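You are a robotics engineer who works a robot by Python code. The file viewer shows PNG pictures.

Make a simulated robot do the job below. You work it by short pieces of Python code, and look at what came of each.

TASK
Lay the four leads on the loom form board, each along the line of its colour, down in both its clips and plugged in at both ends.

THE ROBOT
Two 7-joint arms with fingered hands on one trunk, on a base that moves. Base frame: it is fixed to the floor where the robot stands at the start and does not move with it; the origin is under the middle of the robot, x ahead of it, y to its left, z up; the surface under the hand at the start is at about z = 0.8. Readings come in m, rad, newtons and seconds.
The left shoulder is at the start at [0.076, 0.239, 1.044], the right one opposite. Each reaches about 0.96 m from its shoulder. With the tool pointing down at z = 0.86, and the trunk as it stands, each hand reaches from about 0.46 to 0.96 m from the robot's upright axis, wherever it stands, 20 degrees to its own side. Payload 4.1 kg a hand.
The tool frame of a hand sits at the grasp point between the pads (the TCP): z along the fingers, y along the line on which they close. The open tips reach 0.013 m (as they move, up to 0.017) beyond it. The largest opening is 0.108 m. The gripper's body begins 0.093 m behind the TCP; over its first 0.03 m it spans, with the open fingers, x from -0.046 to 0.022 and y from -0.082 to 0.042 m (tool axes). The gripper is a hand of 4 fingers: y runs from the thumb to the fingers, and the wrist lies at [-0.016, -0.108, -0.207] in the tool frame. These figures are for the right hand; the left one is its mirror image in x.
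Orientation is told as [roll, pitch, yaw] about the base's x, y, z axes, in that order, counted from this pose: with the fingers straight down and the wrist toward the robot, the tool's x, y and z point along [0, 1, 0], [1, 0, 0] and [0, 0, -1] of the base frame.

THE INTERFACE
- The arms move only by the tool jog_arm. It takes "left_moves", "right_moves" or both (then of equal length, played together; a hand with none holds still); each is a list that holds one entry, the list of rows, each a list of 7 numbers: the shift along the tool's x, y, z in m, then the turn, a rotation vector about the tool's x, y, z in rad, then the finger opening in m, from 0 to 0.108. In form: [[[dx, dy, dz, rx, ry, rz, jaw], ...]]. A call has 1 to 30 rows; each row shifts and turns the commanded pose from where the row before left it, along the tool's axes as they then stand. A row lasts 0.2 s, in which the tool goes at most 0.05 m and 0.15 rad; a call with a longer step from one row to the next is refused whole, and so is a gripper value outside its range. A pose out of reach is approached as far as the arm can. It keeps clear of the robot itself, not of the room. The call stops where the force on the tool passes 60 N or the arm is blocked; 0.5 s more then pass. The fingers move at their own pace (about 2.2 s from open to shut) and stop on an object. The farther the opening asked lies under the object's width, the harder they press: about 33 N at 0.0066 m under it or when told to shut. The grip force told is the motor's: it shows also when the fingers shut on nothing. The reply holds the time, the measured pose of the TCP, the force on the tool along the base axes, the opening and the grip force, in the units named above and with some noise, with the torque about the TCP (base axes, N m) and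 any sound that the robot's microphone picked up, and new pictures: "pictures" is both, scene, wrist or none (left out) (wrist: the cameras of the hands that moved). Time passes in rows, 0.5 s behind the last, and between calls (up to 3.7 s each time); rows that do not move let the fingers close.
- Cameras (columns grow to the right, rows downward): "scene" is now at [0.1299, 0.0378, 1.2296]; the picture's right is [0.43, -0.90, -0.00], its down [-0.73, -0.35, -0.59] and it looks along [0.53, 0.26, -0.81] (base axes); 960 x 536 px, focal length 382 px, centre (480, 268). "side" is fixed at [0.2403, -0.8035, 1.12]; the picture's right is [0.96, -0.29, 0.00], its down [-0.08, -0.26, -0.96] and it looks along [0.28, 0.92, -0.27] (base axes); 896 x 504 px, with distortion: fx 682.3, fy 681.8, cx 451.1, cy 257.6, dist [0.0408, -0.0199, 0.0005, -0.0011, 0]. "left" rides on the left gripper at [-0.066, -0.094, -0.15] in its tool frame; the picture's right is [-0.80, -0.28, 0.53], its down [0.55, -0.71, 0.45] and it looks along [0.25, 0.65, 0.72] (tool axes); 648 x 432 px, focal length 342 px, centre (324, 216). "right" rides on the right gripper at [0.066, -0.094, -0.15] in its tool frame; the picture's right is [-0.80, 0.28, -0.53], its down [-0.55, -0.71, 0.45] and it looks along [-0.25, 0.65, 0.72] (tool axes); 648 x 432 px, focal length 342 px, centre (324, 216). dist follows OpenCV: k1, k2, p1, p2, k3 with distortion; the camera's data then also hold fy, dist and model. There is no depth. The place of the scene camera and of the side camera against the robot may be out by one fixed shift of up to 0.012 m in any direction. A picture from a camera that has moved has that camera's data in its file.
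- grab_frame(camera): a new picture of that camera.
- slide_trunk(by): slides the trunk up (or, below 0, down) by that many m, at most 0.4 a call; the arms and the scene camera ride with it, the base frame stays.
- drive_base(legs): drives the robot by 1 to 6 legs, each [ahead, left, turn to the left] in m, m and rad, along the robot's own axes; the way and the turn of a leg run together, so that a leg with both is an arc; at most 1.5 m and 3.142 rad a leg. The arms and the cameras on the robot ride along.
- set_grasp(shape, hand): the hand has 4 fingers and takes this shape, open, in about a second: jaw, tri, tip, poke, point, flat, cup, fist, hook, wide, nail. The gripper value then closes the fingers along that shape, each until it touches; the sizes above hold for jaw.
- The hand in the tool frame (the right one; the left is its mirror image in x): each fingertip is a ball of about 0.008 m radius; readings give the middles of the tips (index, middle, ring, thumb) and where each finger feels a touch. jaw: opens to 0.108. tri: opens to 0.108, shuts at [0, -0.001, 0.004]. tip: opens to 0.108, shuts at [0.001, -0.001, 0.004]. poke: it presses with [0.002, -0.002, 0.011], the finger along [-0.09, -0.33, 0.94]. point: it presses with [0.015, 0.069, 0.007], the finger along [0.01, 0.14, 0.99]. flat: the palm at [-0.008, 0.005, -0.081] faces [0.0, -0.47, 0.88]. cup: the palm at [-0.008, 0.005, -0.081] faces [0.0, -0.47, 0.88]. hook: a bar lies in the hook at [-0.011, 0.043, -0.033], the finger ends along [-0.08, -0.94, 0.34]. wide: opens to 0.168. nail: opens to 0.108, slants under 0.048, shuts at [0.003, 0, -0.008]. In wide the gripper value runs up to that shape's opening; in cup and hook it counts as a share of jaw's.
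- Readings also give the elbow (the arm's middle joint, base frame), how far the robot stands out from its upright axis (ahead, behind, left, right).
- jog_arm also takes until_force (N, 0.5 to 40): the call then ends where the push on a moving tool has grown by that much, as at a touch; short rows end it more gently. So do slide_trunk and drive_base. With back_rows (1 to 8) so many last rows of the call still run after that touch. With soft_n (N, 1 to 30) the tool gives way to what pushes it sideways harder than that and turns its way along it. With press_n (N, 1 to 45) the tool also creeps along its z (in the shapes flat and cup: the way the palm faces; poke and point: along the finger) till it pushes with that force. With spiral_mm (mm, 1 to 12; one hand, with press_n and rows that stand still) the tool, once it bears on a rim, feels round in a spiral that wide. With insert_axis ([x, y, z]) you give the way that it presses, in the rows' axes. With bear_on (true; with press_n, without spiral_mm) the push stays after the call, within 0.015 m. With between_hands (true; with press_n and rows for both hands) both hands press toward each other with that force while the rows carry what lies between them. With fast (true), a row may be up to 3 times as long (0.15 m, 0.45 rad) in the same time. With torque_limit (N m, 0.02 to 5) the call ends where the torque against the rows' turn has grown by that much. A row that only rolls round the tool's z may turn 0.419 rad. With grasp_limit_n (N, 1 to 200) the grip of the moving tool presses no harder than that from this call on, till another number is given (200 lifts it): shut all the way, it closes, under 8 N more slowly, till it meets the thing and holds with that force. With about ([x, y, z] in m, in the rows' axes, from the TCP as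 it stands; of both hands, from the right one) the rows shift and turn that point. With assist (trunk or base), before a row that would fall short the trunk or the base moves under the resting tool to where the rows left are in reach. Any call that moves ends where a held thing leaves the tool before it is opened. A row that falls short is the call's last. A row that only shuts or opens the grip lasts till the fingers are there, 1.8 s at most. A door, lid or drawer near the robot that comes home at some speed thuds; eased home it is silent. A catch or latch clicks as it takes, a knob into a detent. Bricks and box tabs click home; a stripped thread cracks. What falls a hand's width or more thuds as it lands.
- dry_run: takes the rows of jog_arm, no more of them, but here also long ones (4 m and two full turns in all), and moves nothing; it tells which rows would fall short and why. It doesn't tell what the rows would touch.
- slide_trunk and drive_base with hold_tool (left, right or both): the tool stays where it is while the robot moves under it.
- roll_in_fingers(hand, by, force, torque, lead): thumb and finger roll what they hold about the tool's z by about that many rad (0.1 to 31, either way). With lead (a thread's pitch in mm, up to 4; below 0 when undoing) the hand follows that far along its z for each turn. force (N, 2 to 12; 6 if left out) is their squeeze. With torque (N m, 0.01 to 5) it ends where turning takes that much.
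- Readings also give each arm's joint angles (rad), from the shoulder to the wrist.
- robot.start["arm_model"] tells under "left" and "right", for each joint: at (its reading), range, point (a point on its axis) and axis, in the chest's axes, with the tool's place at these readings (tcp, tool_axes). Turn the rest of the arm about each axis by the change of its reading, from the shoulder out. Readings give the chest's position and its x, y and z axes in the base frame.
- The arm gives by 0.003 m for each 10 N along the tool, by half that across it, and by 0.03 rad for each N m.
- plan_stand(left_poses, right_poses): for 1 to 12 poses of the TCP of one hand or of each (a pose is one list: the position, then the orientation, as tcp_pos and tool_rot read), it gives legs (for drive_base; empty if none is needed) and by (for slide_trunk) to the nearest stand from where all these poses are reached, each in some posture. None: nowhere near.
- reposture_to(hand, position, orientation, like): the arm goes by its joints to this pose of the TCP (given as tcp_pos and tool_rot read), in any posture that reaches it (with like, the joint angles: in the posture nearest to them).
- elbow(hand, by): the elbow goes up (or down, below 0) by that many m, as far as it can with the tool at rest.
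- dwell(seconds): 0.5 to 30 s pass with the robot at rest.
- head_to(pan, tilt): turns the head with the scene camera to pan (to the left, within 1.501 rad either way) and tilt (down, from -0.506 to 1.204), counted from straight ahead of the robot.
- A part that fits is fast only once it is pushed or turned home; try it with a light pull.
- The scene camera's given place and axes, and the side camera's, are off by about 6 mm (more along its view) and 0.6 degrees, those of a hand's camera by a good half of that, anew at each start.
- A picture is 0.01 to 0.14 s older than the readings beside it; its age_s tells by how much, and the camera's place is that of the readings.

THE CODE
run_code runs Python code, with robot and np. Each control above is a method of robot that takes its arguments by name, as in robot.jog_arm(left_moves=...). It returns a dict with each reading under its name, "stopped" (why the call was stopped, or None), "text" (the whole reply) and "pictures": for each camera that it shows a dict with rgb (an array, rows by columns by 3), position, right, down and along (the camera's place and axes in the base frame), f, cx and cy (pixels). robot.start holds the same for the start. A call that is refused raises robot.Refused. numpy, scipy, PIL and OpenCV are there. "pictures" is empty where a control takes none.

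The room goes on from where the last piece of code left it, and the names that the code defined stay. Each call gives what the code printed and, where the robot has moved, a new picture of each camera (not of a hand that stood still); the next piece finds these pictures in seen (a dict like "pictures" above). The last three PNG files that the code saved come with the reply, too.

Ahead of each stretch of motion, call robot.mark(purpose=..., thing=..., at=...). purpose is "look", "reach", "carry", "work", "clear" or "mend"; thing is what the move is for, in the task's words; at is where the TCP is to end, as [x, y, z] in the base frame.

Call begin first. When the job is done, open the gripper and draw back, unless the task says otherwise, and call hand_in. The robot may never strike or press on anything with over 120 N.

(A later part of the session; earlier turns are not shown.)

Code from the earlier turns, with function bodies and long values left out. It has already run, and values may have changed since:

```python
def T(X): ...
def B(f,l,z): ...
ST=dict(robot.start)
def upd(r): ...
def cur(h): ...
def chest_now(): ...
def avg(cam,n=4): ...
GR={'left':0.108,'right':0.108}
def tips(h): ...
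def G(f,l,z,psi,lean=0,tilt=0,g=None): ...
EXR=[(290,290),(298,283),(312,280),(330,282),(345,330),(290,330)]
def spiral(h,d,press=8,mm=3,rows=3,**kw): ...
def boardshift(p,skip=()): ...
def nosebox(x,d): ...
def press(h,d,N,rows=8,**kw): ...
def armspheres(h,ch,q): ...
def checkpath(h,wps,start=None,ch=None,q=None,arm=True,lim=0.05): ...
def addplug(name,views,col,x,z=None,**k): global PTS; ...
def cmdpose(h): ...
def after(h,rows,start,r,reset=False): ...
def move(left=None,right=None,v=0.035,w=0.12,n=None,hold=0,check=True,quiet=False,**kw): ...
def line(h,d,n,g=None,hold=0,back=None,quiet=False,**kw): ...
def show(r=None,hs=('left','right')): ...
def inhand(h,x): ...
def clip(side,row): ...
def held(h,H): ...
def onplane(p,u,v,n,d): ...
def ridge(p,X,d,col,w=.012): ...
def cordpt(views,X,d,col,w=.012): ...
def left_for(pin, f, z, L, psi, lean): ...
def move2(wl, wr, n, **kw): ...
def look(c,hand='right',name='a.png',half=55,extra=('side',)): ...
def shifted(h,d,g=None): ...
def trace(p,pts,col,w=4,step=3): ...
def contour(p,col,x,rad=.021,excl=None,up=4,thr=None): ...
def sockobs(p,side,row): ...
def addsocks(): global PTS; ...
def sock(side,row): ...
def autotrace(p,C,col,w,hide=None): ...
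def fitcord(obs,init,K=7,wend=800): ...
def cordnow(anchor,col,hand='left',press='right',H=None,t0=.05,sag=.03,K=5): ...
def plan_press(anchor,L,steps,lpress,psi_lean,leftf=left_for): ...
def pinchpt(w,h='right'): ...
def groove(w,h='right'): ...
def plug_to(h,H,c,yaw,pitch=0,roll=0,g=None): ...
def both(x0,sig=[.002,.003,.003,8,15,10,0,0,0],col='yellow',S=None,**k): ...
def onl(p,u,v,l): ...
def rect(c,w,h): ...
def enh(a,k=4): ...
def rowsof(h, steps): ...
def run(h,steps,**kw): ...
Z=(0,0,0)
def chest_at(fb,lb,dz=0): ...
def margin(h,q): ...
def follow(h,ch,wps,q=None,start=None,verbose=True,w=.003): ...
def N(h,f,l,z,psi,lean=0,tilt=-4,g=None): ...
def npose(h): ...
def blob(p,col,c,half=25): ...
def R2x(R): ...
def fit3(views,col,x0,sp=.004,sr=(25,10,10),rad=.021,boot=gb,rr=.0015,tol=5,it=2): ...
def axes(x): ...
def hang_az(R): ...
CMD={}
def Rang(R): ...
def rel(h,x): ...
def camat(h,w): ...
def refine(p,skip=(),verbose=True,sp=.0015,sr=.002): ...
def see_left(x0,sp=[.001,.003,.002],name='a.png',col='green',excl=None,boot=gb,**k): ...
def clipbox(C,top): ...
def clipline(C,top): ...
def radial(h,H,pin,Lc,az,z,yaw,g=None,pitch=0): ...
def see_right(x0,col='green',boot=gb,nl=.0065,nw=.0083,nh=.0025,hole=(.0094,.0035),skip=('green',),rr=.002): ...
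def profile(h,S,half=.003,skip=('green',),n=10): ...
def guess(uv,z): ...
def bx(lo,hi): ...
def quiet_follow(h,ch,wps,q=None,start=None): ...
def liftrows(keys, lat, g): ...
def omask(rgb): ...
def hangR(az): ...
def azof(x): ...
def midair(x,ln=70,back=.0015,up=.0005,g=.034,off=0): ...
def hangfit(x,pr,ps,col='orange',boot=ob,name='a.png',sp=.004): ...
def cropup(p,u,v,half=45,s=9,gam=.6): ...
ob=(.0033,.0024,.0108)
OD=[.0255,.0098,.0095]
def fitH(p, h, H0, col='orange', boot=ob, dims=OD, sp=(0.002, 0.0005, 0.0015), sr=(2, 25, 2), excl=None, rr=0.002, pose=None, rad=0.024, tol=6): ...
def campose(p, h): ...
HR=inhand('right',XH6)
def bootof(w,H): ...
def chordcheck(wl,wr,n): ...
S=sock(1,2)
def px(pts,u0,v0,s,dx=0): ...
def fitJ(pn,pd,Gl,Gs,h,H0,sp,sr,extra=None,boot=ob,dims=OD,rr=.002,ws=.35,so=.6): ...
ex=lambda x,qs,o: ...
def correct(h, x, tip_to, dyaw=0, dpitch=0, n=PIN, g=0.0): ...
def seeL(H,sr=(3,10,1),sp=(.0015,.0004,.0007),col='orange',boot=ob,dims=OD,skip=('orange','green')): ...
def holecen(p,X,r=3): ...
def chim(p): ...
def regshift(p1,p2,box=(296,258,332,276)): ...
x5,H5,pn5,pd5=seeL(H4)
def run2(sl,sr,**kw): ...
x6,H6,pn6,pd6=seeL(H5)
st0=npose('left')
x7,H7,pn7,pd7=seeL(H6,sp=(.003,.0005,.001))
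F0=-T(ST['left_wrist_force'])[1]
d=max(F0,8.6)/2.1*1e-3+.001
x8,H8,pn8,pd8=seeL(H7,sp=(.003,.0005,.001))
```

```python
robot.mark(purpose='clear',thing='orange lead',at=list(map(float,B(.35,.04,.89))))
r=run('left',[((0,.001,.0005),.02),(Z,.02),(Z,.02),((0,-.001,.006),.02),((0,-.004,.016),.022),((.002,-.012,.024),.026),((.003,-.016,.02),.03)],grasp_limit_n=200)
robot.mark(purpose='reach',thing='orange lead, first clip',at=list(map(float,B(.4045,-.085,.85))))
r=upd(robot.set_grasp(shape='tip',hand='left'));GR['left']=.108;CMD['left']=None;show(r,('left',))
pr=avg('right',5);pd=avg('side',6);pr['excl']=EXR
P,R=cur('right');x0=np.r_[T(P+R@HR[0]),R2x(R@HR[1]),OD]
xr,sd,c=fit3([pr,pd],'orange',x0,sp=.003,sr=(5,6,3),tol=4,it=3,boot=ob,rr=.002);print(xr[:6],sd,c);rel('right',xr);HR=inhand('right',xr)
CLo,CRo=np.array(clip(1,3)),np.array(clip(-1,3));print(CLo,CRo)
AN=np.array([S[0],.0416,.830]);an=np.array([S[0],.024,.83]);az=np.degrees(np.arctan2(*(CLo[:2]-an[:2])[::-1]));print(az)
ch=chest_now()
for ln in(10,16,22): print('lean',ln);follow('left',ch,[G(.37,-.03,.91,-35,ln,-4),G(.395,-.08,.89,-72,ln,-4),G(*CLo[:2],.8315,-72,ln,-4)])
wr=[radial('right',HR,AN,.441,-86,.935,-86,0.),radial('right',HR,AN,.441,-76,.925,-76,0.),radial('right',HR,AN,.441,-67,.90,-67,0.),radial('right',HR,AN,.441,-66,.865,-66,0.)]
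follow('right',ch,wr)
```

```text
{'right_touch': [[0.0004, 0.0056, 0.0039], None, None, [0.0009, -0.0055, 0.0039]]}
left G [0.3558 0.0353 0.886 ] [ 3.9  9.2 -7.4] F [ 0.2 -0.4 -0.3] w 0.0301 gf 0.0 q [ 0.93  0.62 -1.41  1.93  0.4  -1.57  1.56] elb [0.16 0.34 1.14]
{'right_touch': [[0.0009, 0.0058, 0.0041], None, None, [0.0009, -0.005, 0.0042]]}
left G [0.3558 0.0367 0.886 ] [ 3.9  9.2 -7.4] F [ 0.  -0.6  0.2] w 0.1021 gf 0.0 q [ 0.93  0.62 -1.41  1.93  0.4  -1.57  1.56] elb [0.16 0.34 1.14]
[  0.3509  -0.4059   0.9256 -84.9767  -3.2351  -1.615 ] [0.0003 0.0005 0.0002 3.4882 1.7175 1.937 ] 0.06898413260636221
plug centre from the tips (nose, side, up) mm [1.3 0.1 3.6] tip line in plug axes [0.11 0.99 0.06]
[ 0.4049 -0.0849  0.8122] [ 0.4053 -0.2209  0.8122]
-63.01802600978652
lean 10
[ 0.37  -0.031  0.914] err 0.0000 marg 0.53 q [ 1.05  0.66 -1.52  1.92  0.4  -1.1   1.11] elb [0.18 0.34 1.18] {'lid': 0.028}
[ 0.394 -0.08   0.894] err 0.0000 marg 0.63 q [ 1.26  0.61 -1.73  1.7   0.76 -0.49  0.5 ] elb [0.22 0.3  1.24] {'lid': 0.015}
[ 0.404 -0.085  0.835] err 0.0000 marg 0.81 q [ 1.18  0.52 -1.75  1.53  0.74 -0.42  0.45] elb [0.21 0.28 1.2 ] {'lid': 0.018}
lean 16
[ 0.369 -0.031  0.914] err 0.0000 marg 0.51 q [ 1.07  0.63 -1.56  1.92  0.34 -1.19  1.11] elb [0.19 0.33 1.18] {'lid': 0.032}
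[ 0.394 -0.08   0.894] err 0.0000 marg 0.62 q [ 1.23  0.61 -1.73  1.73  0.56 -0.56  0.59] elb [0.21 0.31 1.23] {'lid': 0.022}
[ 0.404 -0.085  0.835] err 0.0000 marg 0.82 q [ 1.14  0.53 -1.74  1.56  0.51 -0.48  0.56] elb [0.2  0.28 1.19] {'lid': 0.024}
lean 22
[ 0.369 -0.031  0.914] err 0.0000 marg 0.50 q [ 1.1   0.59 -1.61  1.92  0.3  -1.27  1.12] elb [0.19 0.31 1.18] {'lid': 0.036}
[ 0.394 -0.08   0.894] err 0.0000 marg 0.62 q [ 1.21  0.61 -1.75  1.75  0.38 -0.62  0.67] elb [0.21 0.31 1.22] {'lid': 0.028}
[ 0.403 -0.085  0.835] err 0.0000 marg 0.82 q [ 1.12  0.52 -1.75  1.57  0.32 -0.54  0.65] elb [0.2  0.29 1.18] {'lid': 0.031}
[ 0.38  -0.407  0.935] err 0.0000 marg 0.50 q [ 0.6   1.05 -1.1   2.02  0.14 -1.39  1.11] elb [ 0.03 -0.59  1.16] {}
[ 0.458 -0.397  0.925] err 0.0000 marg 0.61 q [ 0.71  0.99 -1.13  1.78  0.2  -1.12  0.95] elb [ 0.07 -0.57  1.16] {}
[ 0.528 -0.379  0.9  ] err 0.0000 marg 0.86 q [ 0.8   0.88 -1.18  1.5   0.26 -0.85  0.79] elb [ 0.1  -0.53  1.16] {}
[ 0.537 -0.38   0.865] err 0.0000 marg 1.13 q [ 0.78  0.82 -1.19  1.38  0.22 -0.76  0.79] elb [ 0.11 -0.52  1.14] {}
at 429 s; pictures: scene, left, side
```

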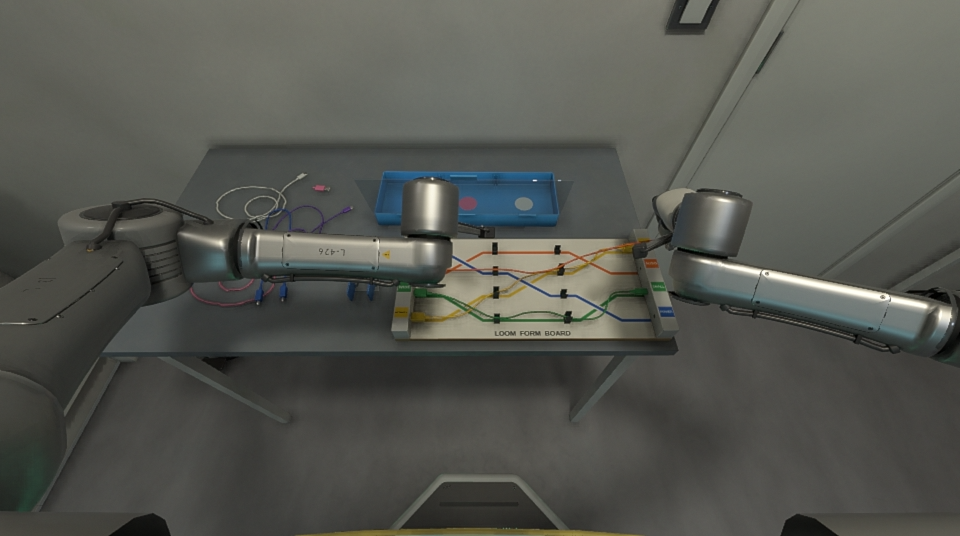

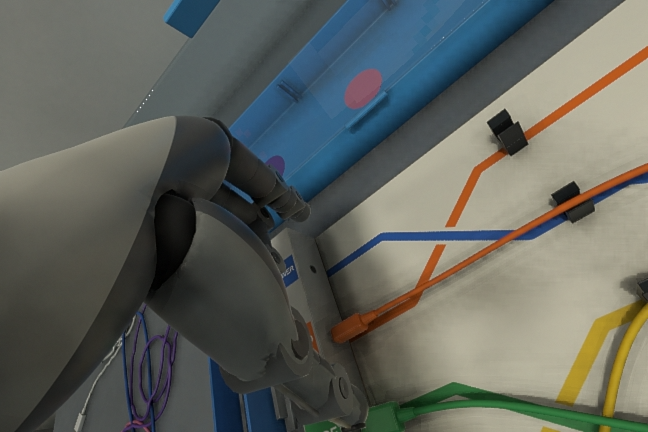

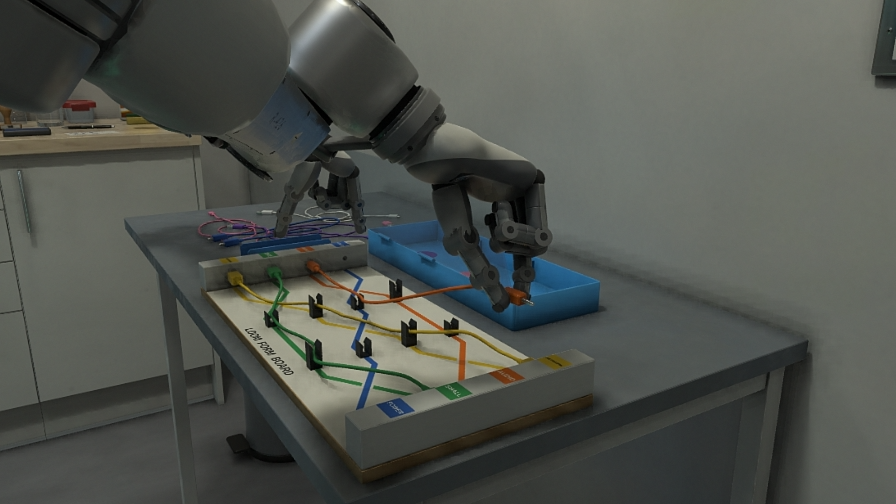

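```python
wl=[G(.355,.0,.90,-22,13,-5,.06),G(.372,-.045,.90,-52,17,-4,.025),G(.394,-.078,.888,-72,18,-4,.019)]
wr=[radial('right',HR,AN,.442,-87,.95,-87,0.),radial('right',HR,AN,.443,-73,.95,-74,0.),radial('right',HR,AN,.443,-65,.915,-66,0.)]
follow('left',ch,wl)
robot.mark(purpose='carry',thing='orange lead, first clip',at=list(map(float,wr[-1][0])))
r=move2(wl,wr,[5,5,6],hold=1)
def cordat(C,d,col,views,z=.84,offs=(-.014,.014)):
    d=np.array(d,float);d/=np.linalg.norm(d);out=[]
    for s in offs:
        X=np.r_[C[:2],z]+d*s;out.append(cordpt(views,X,d,col))
    print('cord',out,'clip',C[:2]);return out
v=look(CLo,'left',extra=('side',))
```

```text
[ 0.355 -0.001  0.904] err 0.0000 marg 0.50 q [ 1.01  0.65 -1.52  1.96  0.34 -1.33  1.27] elb [0.17 0.34 1.17] {}
[ 0.371 -0.046  0.904] err 0.0000 marg 0.56 q [ 1.11  0.65 -1.62  1.89  0.35 -0.93  0.9 ] elb [0.19 0.33 1.2 ] {'lid': 0.037}
[ 0.393 -0.078  0.892] err 0.0000 marg 0.67 q [ 1.22  0.61 -1.73  1.74  0.49 -0.58  0.62] elb [0.21 0.31 1.22] {'lid': 0.025}
{'right_touch': [[0.0008, 0.0065, 0.0041], None, None, [0.0005, -0.0052, 0.0041]]}
left G [ 0.3927 -0.0783  0.8884] [-72.1  17.8  -4.1] F [ 0.4  0.5 -0.5] w 0.021 gf 0.1 q [ 1.2   0.62 -1.71  1.76  0.5  -0.6   0.59] elb [0.21 0.31 1.22]
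right G [ 0.5411 -0.3706  0.9125] [ 19.3 -24.9   2. ] F [-0.6  0.1 -0.3] w 0.0044 gf 4.9 q [ 0.82  0.88 -1.16  1.51  0.3  -0.87  0.75] elb [ 0.11 -0.53  1.16]
at 433 s; pictures: scene, right, left, side, a.png
```

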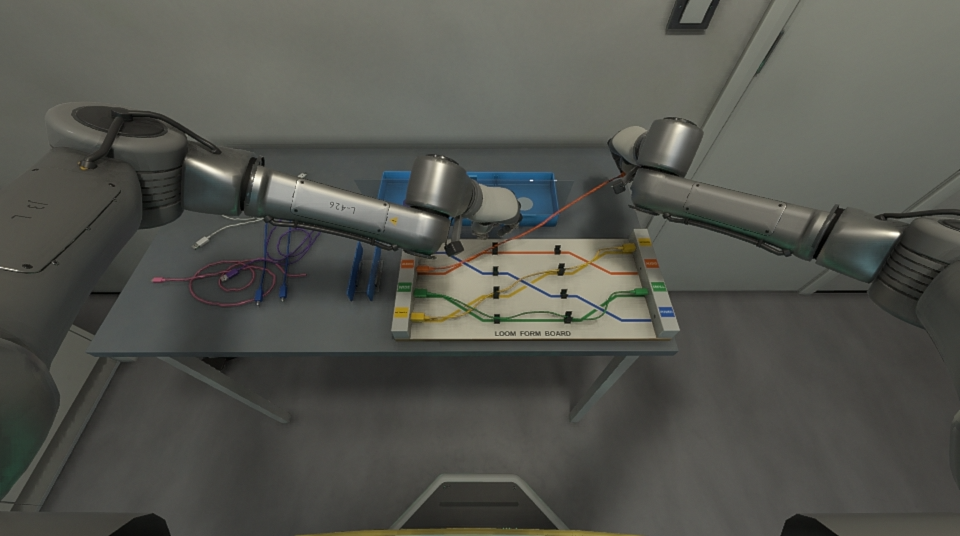

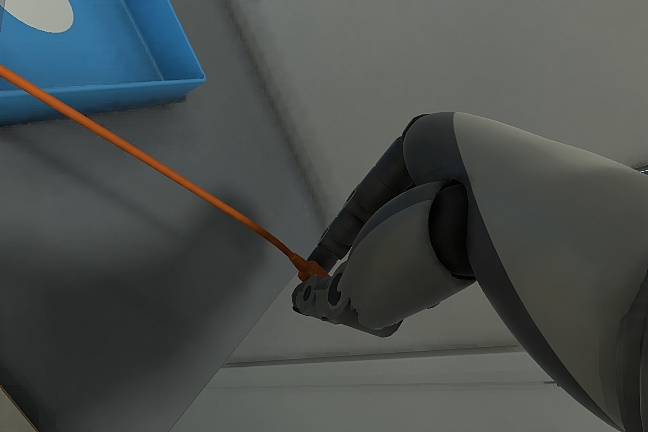

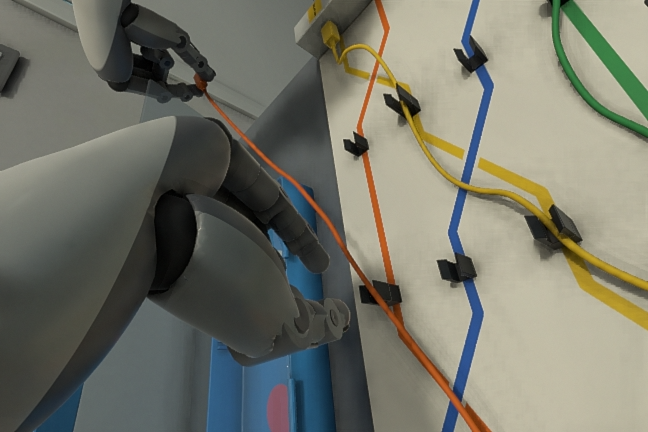

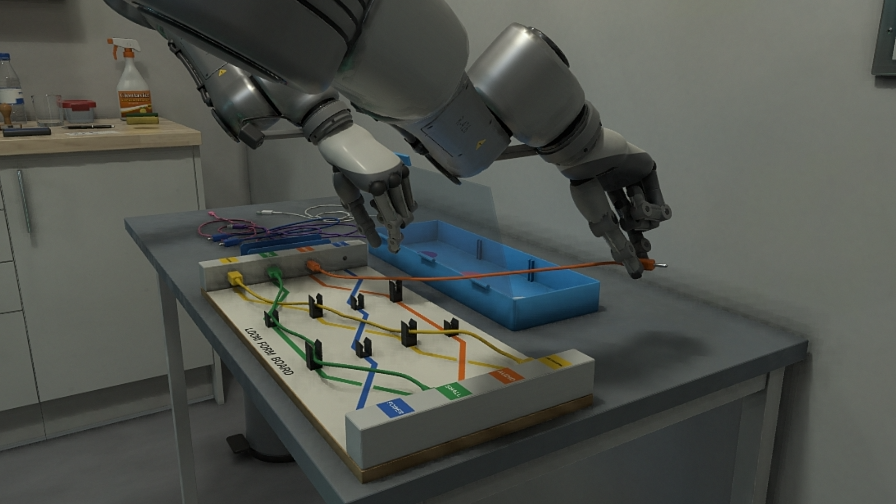

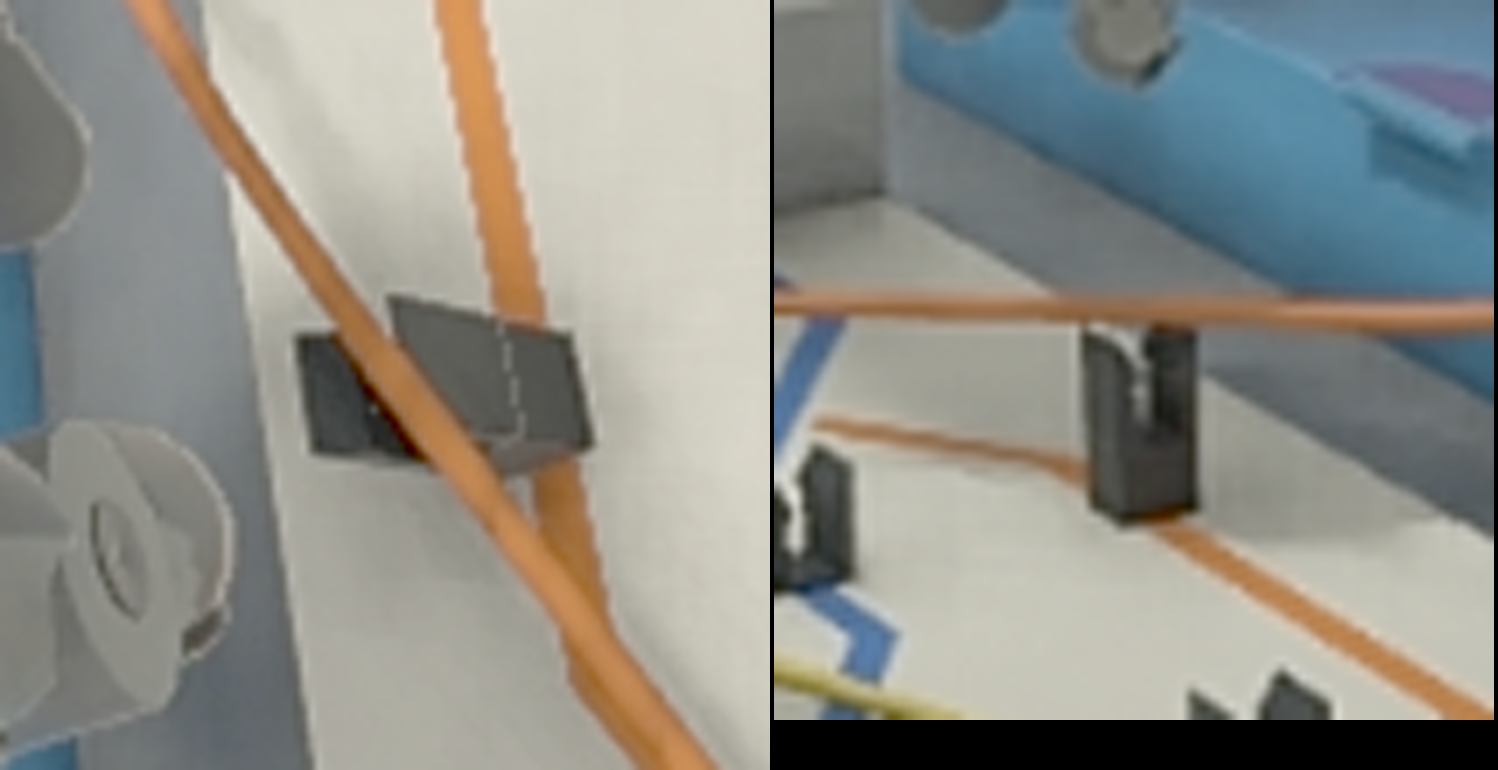

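```python
vv=[refine(avg('left',4),skip=('orange','green','yellow')),avg('side',4)]
o=cordat(CLo,(.42,-.9,0),'orange',vv,z=.842,offs=(-.012,0,.012))
```

```text
left lines 33 [('blue', 1), ('blue', 2), ('blue', 3), ('blue', 4), ('blue', 5)] shift mm [0.1 1.  0.3] sd [0.6 0.7 0.9] cost 0.013
cord [array([ 0.3937, -0.0769,  0.8435]), array([ 0.3988, -0.0877,  0.8456]), array([ 0.4029, -0.0991,  0.8482])] clip [ 0.4049 -0.0849]
at 433 s; pictures: none, as the robot has not moved
```

```python
wr=[radial('right',HR,AN,.443,-62.3,.915,-63,0.),radial('right',HR,AN,.443,-62.2,.89,-63,0.),radial('right',HR,AN,.4425,-63,.868,-64,0.)]
wl=[G(.398,-.082,.882,-71,17,-4,.019),G(.402,-.0845,.870,-70,16,-4,.019),G(CLo[0]-.0013,CLo[1]+.0004,.856,-70,16,-4,.019)]
r=move2(wl,wr,[4,3,4],hold=1)
v=look(CLo,'left',extra=('side',));vv=[refine(avg('left',4),skip=('orange','green','yellow')),avg('side',4)]
o=cordat(CLo,(.42,-.9,0),'orange',vv,z=.84,offs=(-.012,0,.012));print(T(tips('left'))[[0,3]])
```

```text
{'right_touch': [[0.0, 0.0063, 0.0041], None, None, [0.0007, -0.005, 0.0042]]}
left G [ 0.4038 -0.0858  0.8559] [-70.2  16.   -4.2] F [0.6 0.8 0. ] w 0.021 gf 0.1 q [ 1.18  0.56 -1.72  1.64  0.51 -0.56  0.6 ] elb [0.21 0.29 1.2 ]
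right G [ 0.5593 -0.3699  0.8648] [ 21.5 -24.7   2. ] F [-0.3  0.8 -0.4] w 0.0048 gf 5.2 q [ 0.8   0.78 -1.17  1.32  0.27 -0.72  0.7 ] elb [ 0.12 -0.5   1.14]
left lines 29 [('blue', 1), ('blue', 2), ('blue', 3), ('blue', 4)] shift mm [-0.7  1.1  0.4] sd [0.5 0.6 0.9] cost 0.027
cord [array([ 0.3995, -0.0742,  0.8384]), array([ 0.4054, -0.0847,  0.8388]), array([ 0.4106, -0.0955,  0.8395])] clip [ 0.4049 -0.0849]
[[ 0.408  -0.1021  0.855 ]
 [ 0.3987 -0.0683  0.8582]]
at 437 s; pictures: scene, right, left, side, a.png
```

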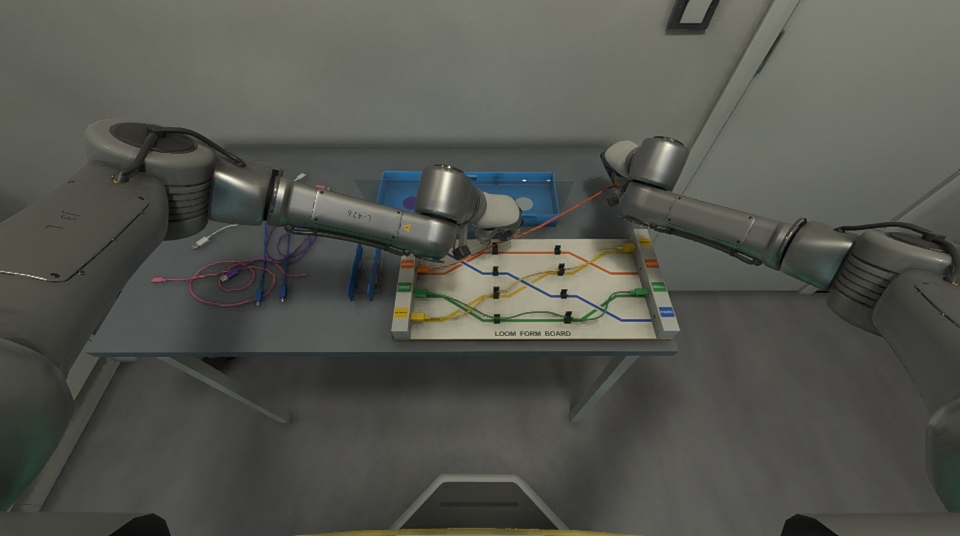

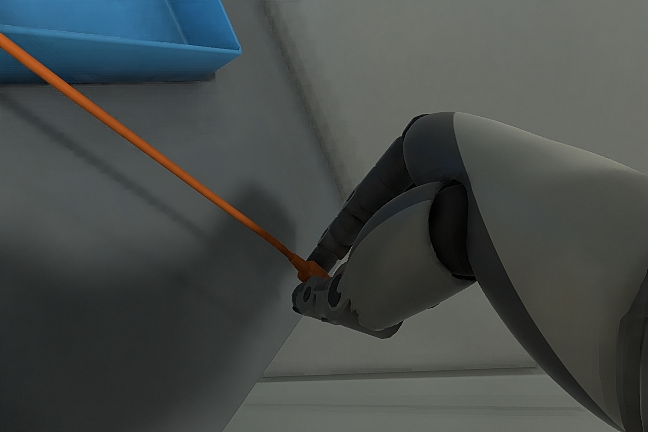

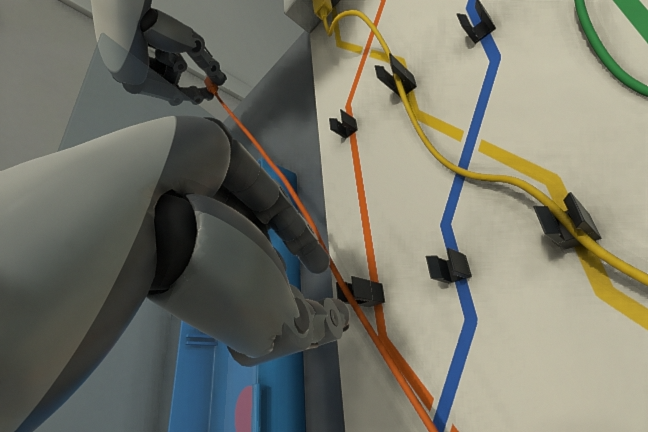

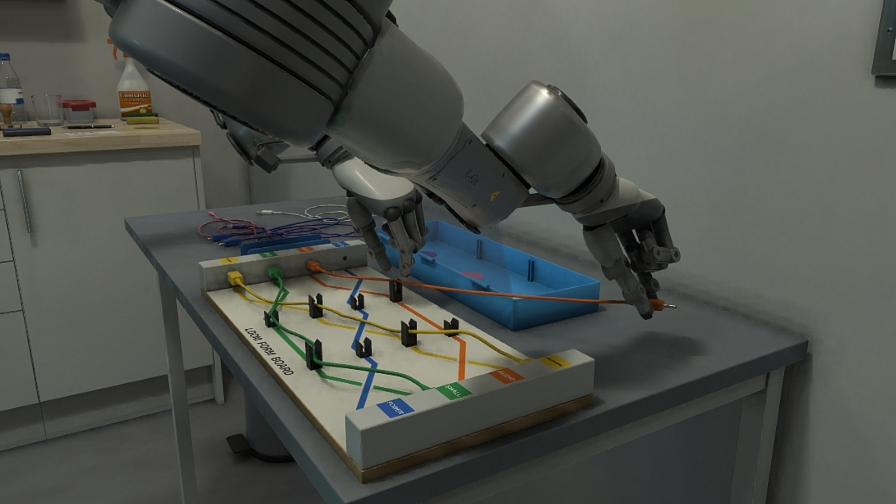

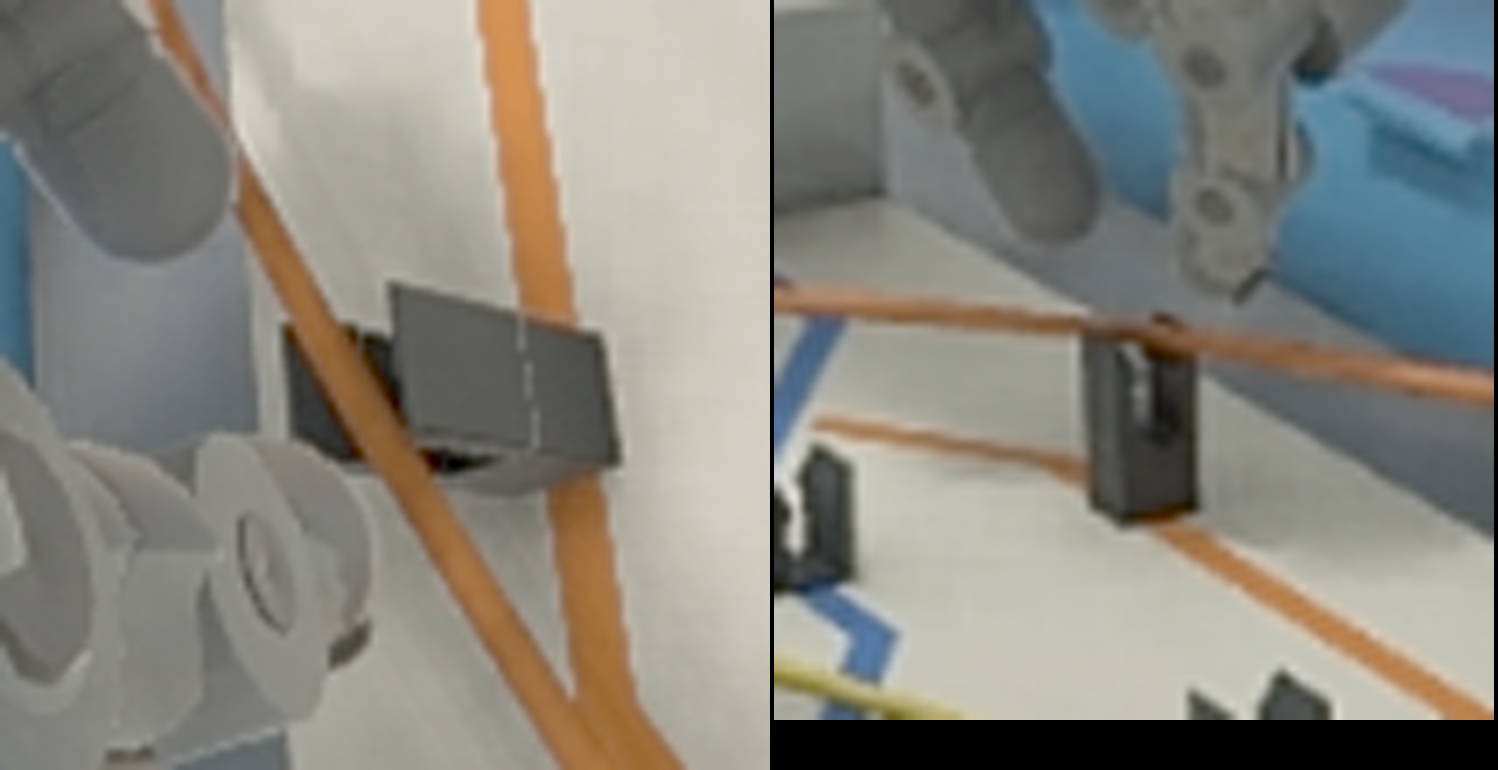

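```python
robot.mark(purpose='work',thing='orange lead, first clip',at=list(map(float,B(*CLo[:2],.834))))
cx=CLo[0]-.0012;cy=CLo[1]+.0003
wl=[G(cx,cy,.8505,-64,16,-1,.019),G(cx,cy,.841,-65,16,-1,.019),G(cx,cy,.8305,-67,16,-1,.019)]
wr=[radial('right',HR,AN,.442,-63.3,.866,-64,0.),radial('right',HR,AN,.4405,-64.5,.863,-65,0.),radial('right',HR,AN,.439,-66,.860,-66,0.)]
follow('left',chest_now(),wl)
r=move2(wl,wr,[3,4,5],hold=2)
v=look(CLo,'left',extra=('side',))
```

```text
[ 0.403 -0.085  0.854] err 0.0000 marg 0.88 q [ 1.07  0.56 -1.64  1.63  0.37 -0.61  0.7 ] elb [0.19 0.3  1.17] {'lid': 0.022}
[ 0.403 -0.085  0.845] err 0.0000 marg 0.91 q [ 1.06  0.55 -1.64  1.61  0.37 -0.58  0.69] elb [0.19 0.3  1.16] {'lid': 0.025}
[ 0.403 -0.085  0.834] err 0.0000 marg 0.91 q [ 1.06  0.54 -1.66  1.58  0.38 -0.53  0.66] elb [0.19 0.3  1.16] {'lid': 0.028}
{'right_touch': [[0.0007, 0.0061, 0.0037], None, None, [0.0009, -0.005, 0.0042]]}
left G [ 0.4025 -0.0856  0.832 ] [-66.9  15.9  -1.2] F [0.2 0.8 1. ] w 0.0174 gf 0.0 q [ 1.05  0.54 -1.65  1.59  0.37 -0.55  0.66] elb [0.19 0.3  1.16]
right G [ 0.5378 -0.3787  0.856 ] [ 19.  -25.1   2.2] F [-0.2  0.6  0.2] w 0.0051 gf 4.8 q [ 0.75  0.81 -1.15  1.39  0.2  -0.78  0.78] elb [ 0.1  -0.52  1.13]
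at 440 s; pictures: scene, right, left, side, a.png
```

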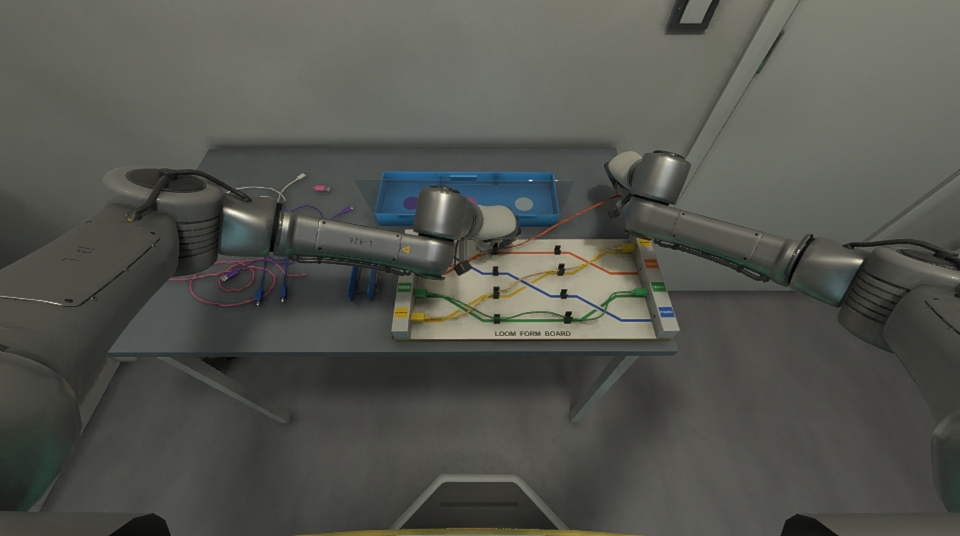

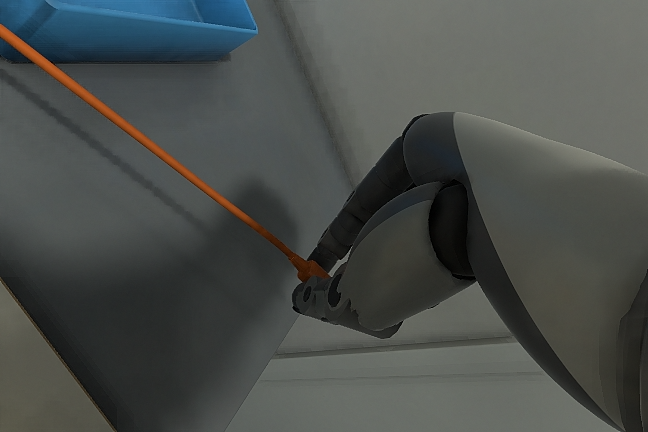

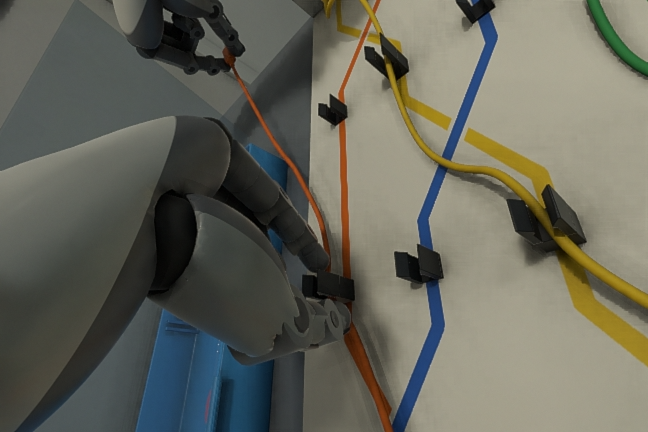

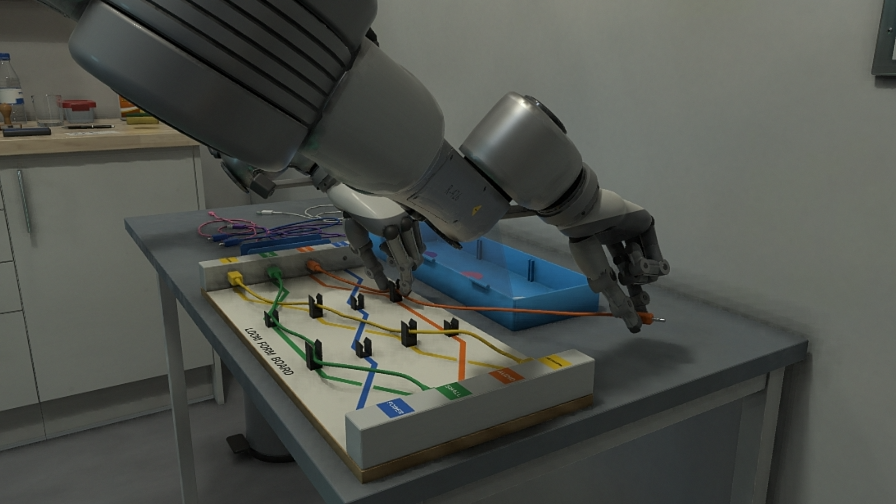

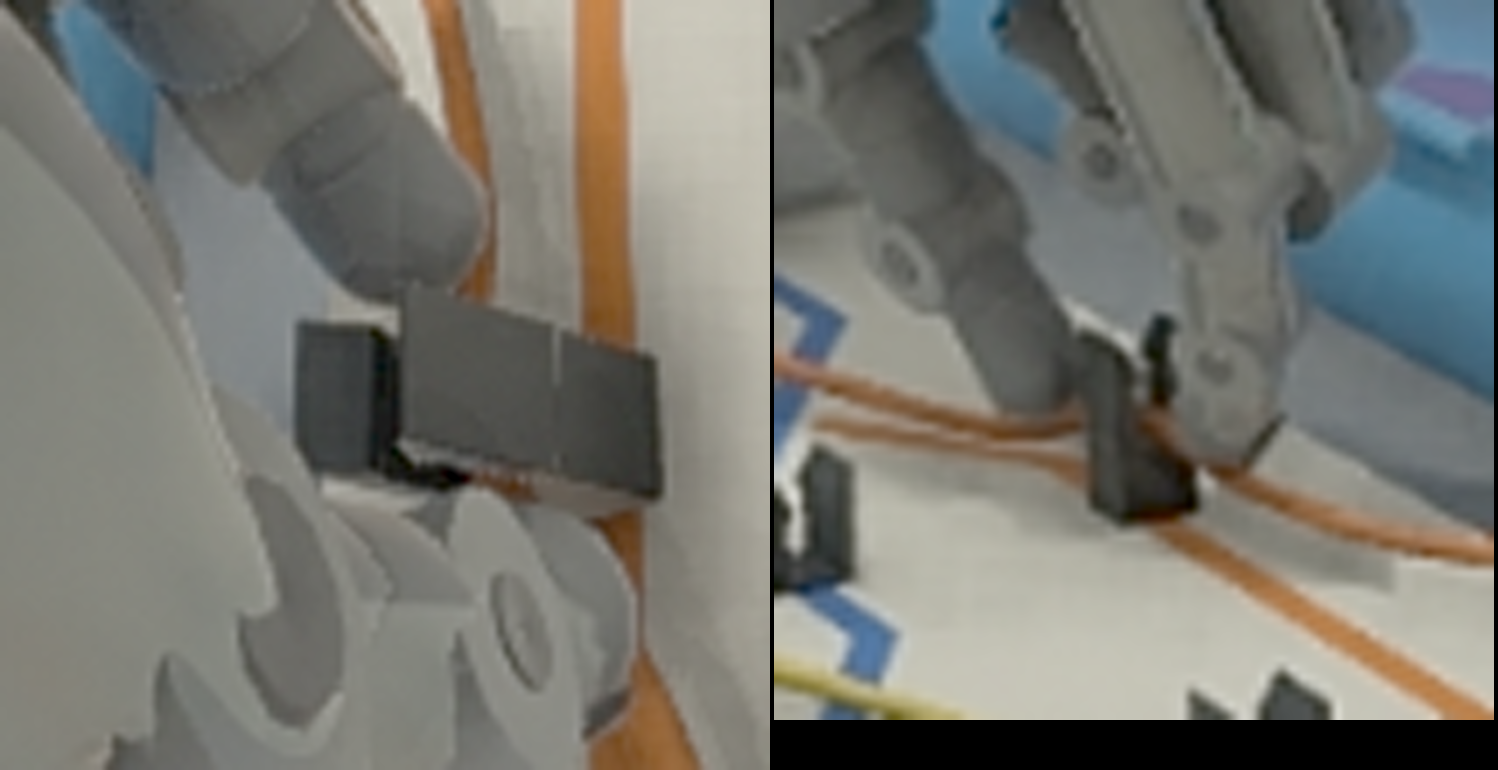

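```python
PL=np.r_[CLo[:2],.827]
wl=[G(cx,cy,.858,-68,16,-1,.019),G(.400,-.125,.878,-76,16,-1,.019),G(.402,-.20,.878,-84,16,-1,.019),G(CRo[0]-.0012,CRo[1],.866,-85.5,16,-1,.019)]
wr=[radial('right',HR,PL,.300,-67,.868,-68,0.),radial('right',HR,PL,.302,-76,.893,-77,0.),radial('right',HR,PL,.303,-87,.90,-87,0.),radial('right',HR,PL,.303,-90,.888,-90,0.)]
print(np.linalg.norm(held('right',HR)[1]-PL));ch=chest_now();follow('left',ch,wl+[G(CRo[0]-.0012,CRo[1],.823,-85.5,16,-1,.019)]);follow('right',ch,wr)
robot.mark(purpose='carry',thing='orange lead, second clip',at=list(map(float,wr[-1][0])))
r=move2(wl,wr,[4,4,4,4],hold=1)
v=look(CRo,'left',extra=('side',));vv=[refine(avg('left',4),skip=('orange','green','yellow')),avg('side',4),avg('right',4)]
```

```text
0.301042730181245
[ 0.403 -0.085  0.862] err 0.0000 marg 0.87 q [ 1.11  0.57 -1.66  1.64  0.42 -0.55  0.64] elb [0.2  0.3  1.18] {'lid': 0.021}
[ 0.399 -0.125  0.882] err 0.0000 marg 0.83 q [ 1.22  0.52 -1.73  1.62  0.55 -0.46  0.56] elb [0.22 0.27 1.21] {'lid': 0.021}
[ 0.401 -0.2    0.882] err 0.0000 marg 0.73 q [ 1.34  0.35 -1.83  1.46  0.72 -0.33  0.46] elb [0.23 0.2  1.23] {'lid': 0.022}
[ 0.403 -0.221  0.87 ] err 0.0000 marg 0.68 q [ 1.36  0.28 -1.87  1.37  0.78 -0.28  0.43] elb [0.23 0.17 1.23] {'lid': 0.024}
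[ 0.403 -0.221  0.827] err 0.0000 marg 0.62 q [ 1.28  0.22 -1.89  1.26  0.76 -0.23  0.39] elb [0.22 0.16 1.2 ] {'lid': 0.03}
[ 0.529 -0.378  0.868] err 0.0000 marg 1.09 q [ 0.75  0.81 -1.14  1.42  0.2  -0.83  0.79] elb [ 0.1  -0.52  1.13] {}
[ 0.481 -0.392  0.893] err 0.0000 marg 0.88 q [ 0.68  0.88 -1.09  1.64  0.16 -1.08  0.91] elb [ 0.08 -0.54  1.13] {'Rblk': 0.039}
[ 0.421 -0.4    0.9  ] err 0.0000 marg 0.68 q [ 0.6   0.92 -1.06  1.82  0.11 -1.33  1.05] elb [ 0.05 -0.56  1.12] {'Rblk': 0.037}
[ 0.405 -0.403  0.888] err 0.0000 marg 0.64 q [ 0.57  0.91 -1.06  1.83  0.07 -1.37  1.1 ] elb [ 0.04 -0.56  1.11] {'Rblk': 0.029}
{'right_touch': [[0.0016, 0.0063, 0.0043], None, None, [0.0012, -0.0053, 0.0035]]}
left G [ 0.4032 -0.2214  0.8658] [-85.1  15.9  -0.9] F [-0.6  0.3 -0.6] w 0.0207 gf 0.0 q [ 1.35  0.28 -1.86  1.38  0.76 -0.29  0.44] elb [0.23 0.17 1.23]
right G [ 0.4042 -0.4056  0.8835] [ -4.7 -24.8   1.9] F [-0.  -0.1  0.5] w 0.0046 gf 5.2 q [ 0.56  0.92 -1.07  1.84  0.07 -1.37  1.11] elb [ 0.04 -0.56  1.12]
left lines 15 [('blue', 3), ('blue', 4), ('blue', 5)] shift mm [-0.   0.5  0.2] sd [0.4 0.7 1.2] cost 0.015
at 444 s; pictures: scene, right, left, side, a.png
```

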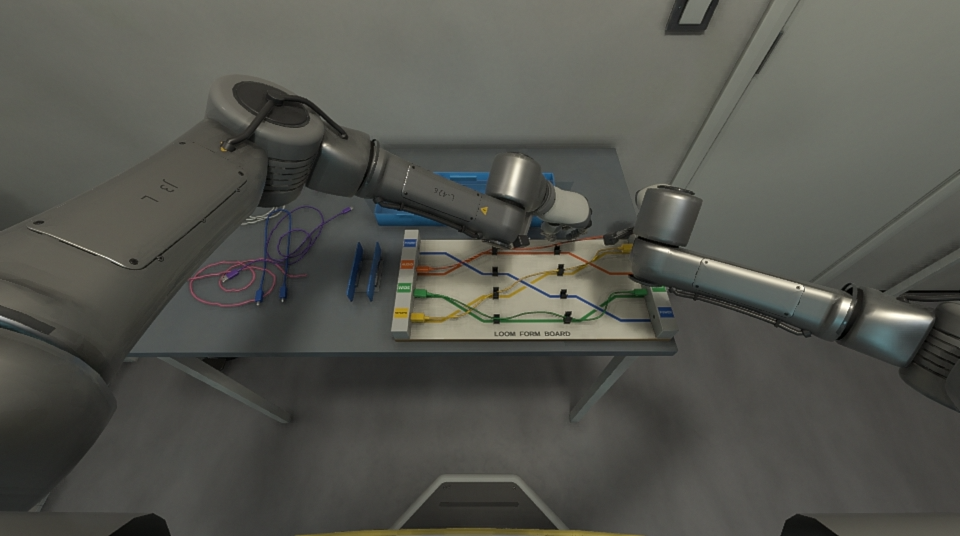

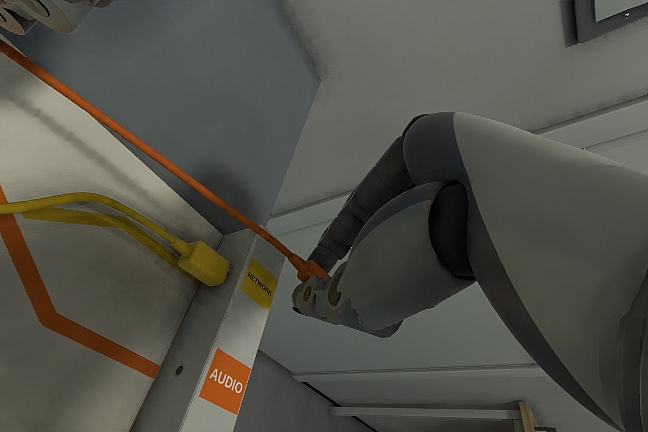

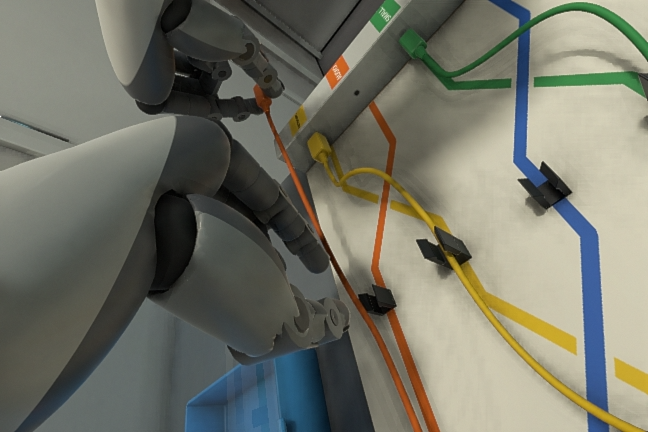

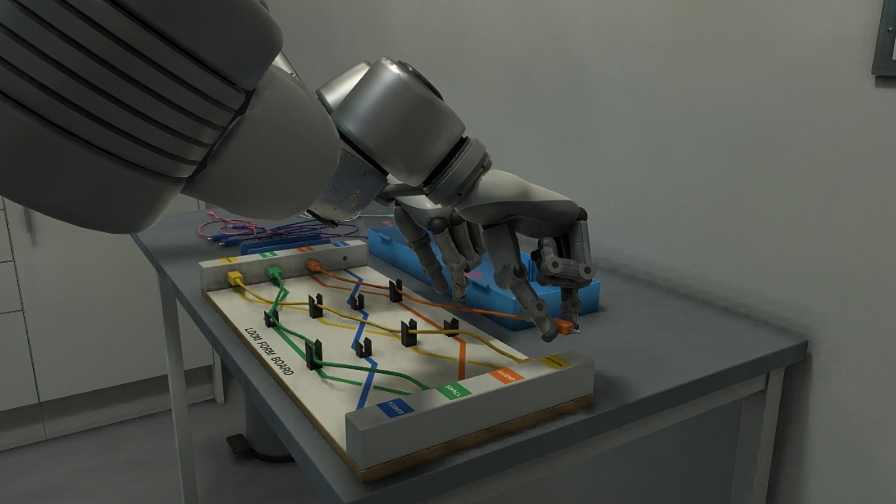

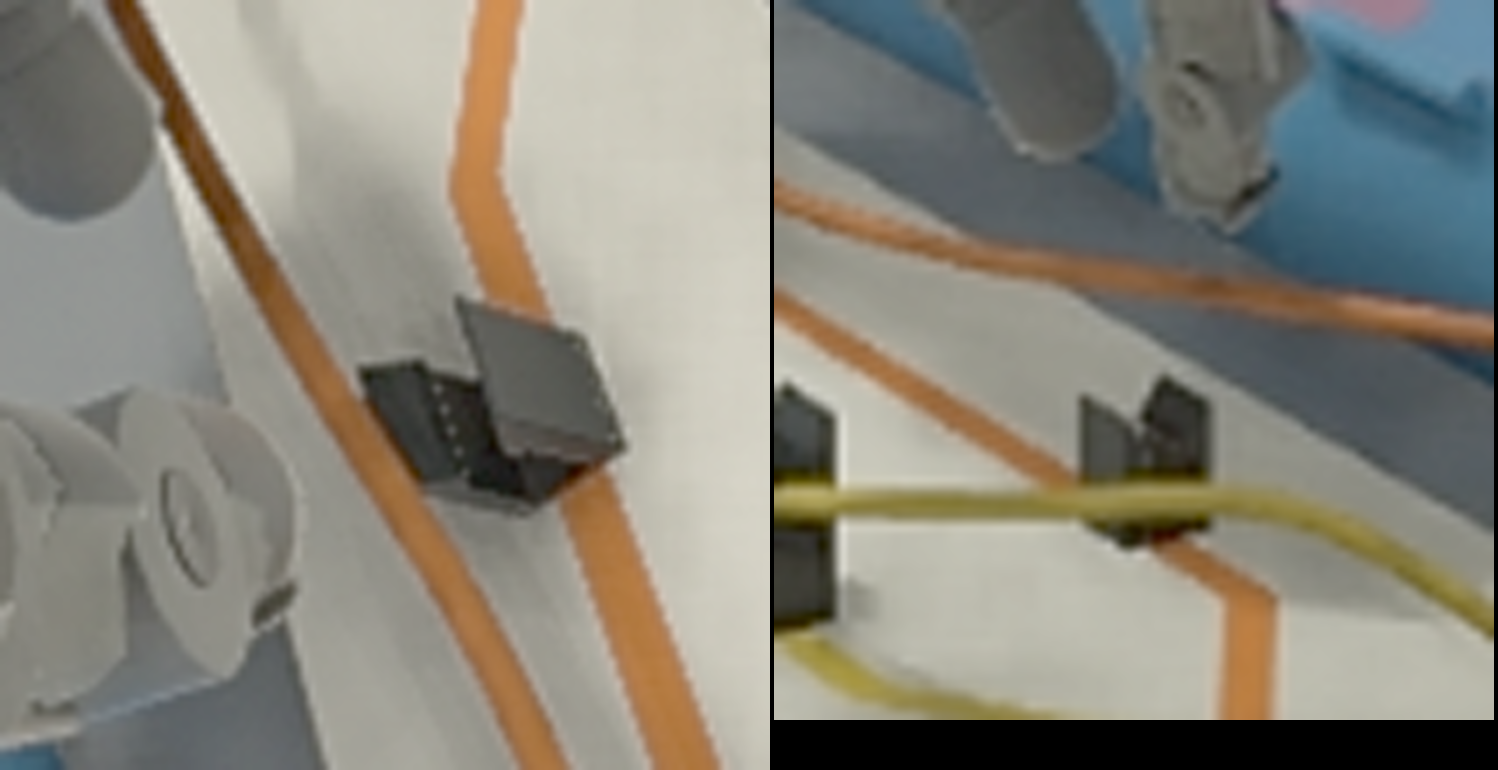

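```python
o=cordat(CRo,(0,-1,0),'orange',vv[:2],z=.843,offs=(-.04,-.017,0,.017,.04));print(T(tips('left'))[[0,3]]);print(T(tips('right'))[[0,3]])
```

```text
cord [array([ 0.397 , -0.1809,  0.8411]), array([ 0.3975, -0.2039,  0.8467]), array([ 0.4006, -0.2209,  0.8495]), array([ 0.4021, -0.2379,  0.8533]), array([ 0.4033, -0.2609,  0.8576])] clip [ 0.4053 -0.2209]
[[ 0.4031 -0.238   0.8666]
 [ 0.4023 -0.2032  0.8654]]
[[ 0.415  -0.4057  0.884 ]
 [ 0.3938 -0.4038  0.8818]]
at 444 s; pictures: none, as the robot has not moved
```

```python
cx=CRo[0]-.0012;cy=CRo[1]
wr=[radial('right',HR,PL,.303,-87.3,.88,-88,0.),radial('right',HR,PL,.3005,-87.3,.8665,-88,0.)]
wl=[G(cx,cy,.862,-85.5,16,-1,.019),G(cx,cy,.8505,-86,16,-1,.019)]
follow('right',ch,wr)
r=move2(wl,wr,[4,4],hold=1)
v=look(CRo,'left',extra=('side',));vv=[refine(avg('left',4),skip=('orange','green','yellow')),avg('side',4)]
o=cordat(CRo,(0,-1,0),'orange',vv,z=.833,offs=(-.017,0,.017));print(T(tips('left'))[[0,3]])
```

```text
[ 0.419 -0.404  0.88 ] err 0.0000 marg 0.71 q [ 0.59  0.9  -1.08  1.77  0.08 -1.3   1.08] elb [ 0.05 -0.56  1.12] {'Rblk': 0.021}
[ 0.419 -0.404  0.867] err 0.0000 marg 0.73 q [ 0.58  0.88 -1.09  1.74  0.06 -1.28  1.09] elb [ 0.05 -0.55  1.11] {'Rblk': 0.007}
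{'right_touch': [[0.001, 0.0065, 0.0036], None, None, [0.0005, -0.0047, 0.0046]]}
left G [ 0.403  -0.2203  0.852 ] [-86.2  16.2  -1.1] F [-0.1  0.7 -0.4] w 0.0207 gf 0.0 q [ 1.33  0.26 -1.87  1.34  0.76 -0.26  0.41] elb [0.23 0.17 1.22]
right G [ 0.4179 -0.4086  0.862 ] [ -3.1 -25.2   2.2] F [ 0.5 -0.2  0. ] w 0.0057 gf 4.9 q [ 0.56  0.88 -1.08  1.75  0.04 -1.29  1.1 ] elb [ 0.04 -0.55  1.11]
left lines 17 [('blue', 3), ('blue', 4), ('blue', 5)] shift mm [-1.4  0.8  0.1] sd [0.4 0.7 1.1] cost 0.044
cord [array([ 0.4047, -0.2039,  0.8286]), array([ 0.413 , -0.2209,  0.8274]), array([ 0.4177, -0.2379,  0.8286])] clip [ 0.4053 -0.2209]
[[ 0.4026 -0.2369  0.8527]
 [ 0.4025 -0.2021  0.8517]]
at 446 s; pictures: scene, right, left, side, a.png
```

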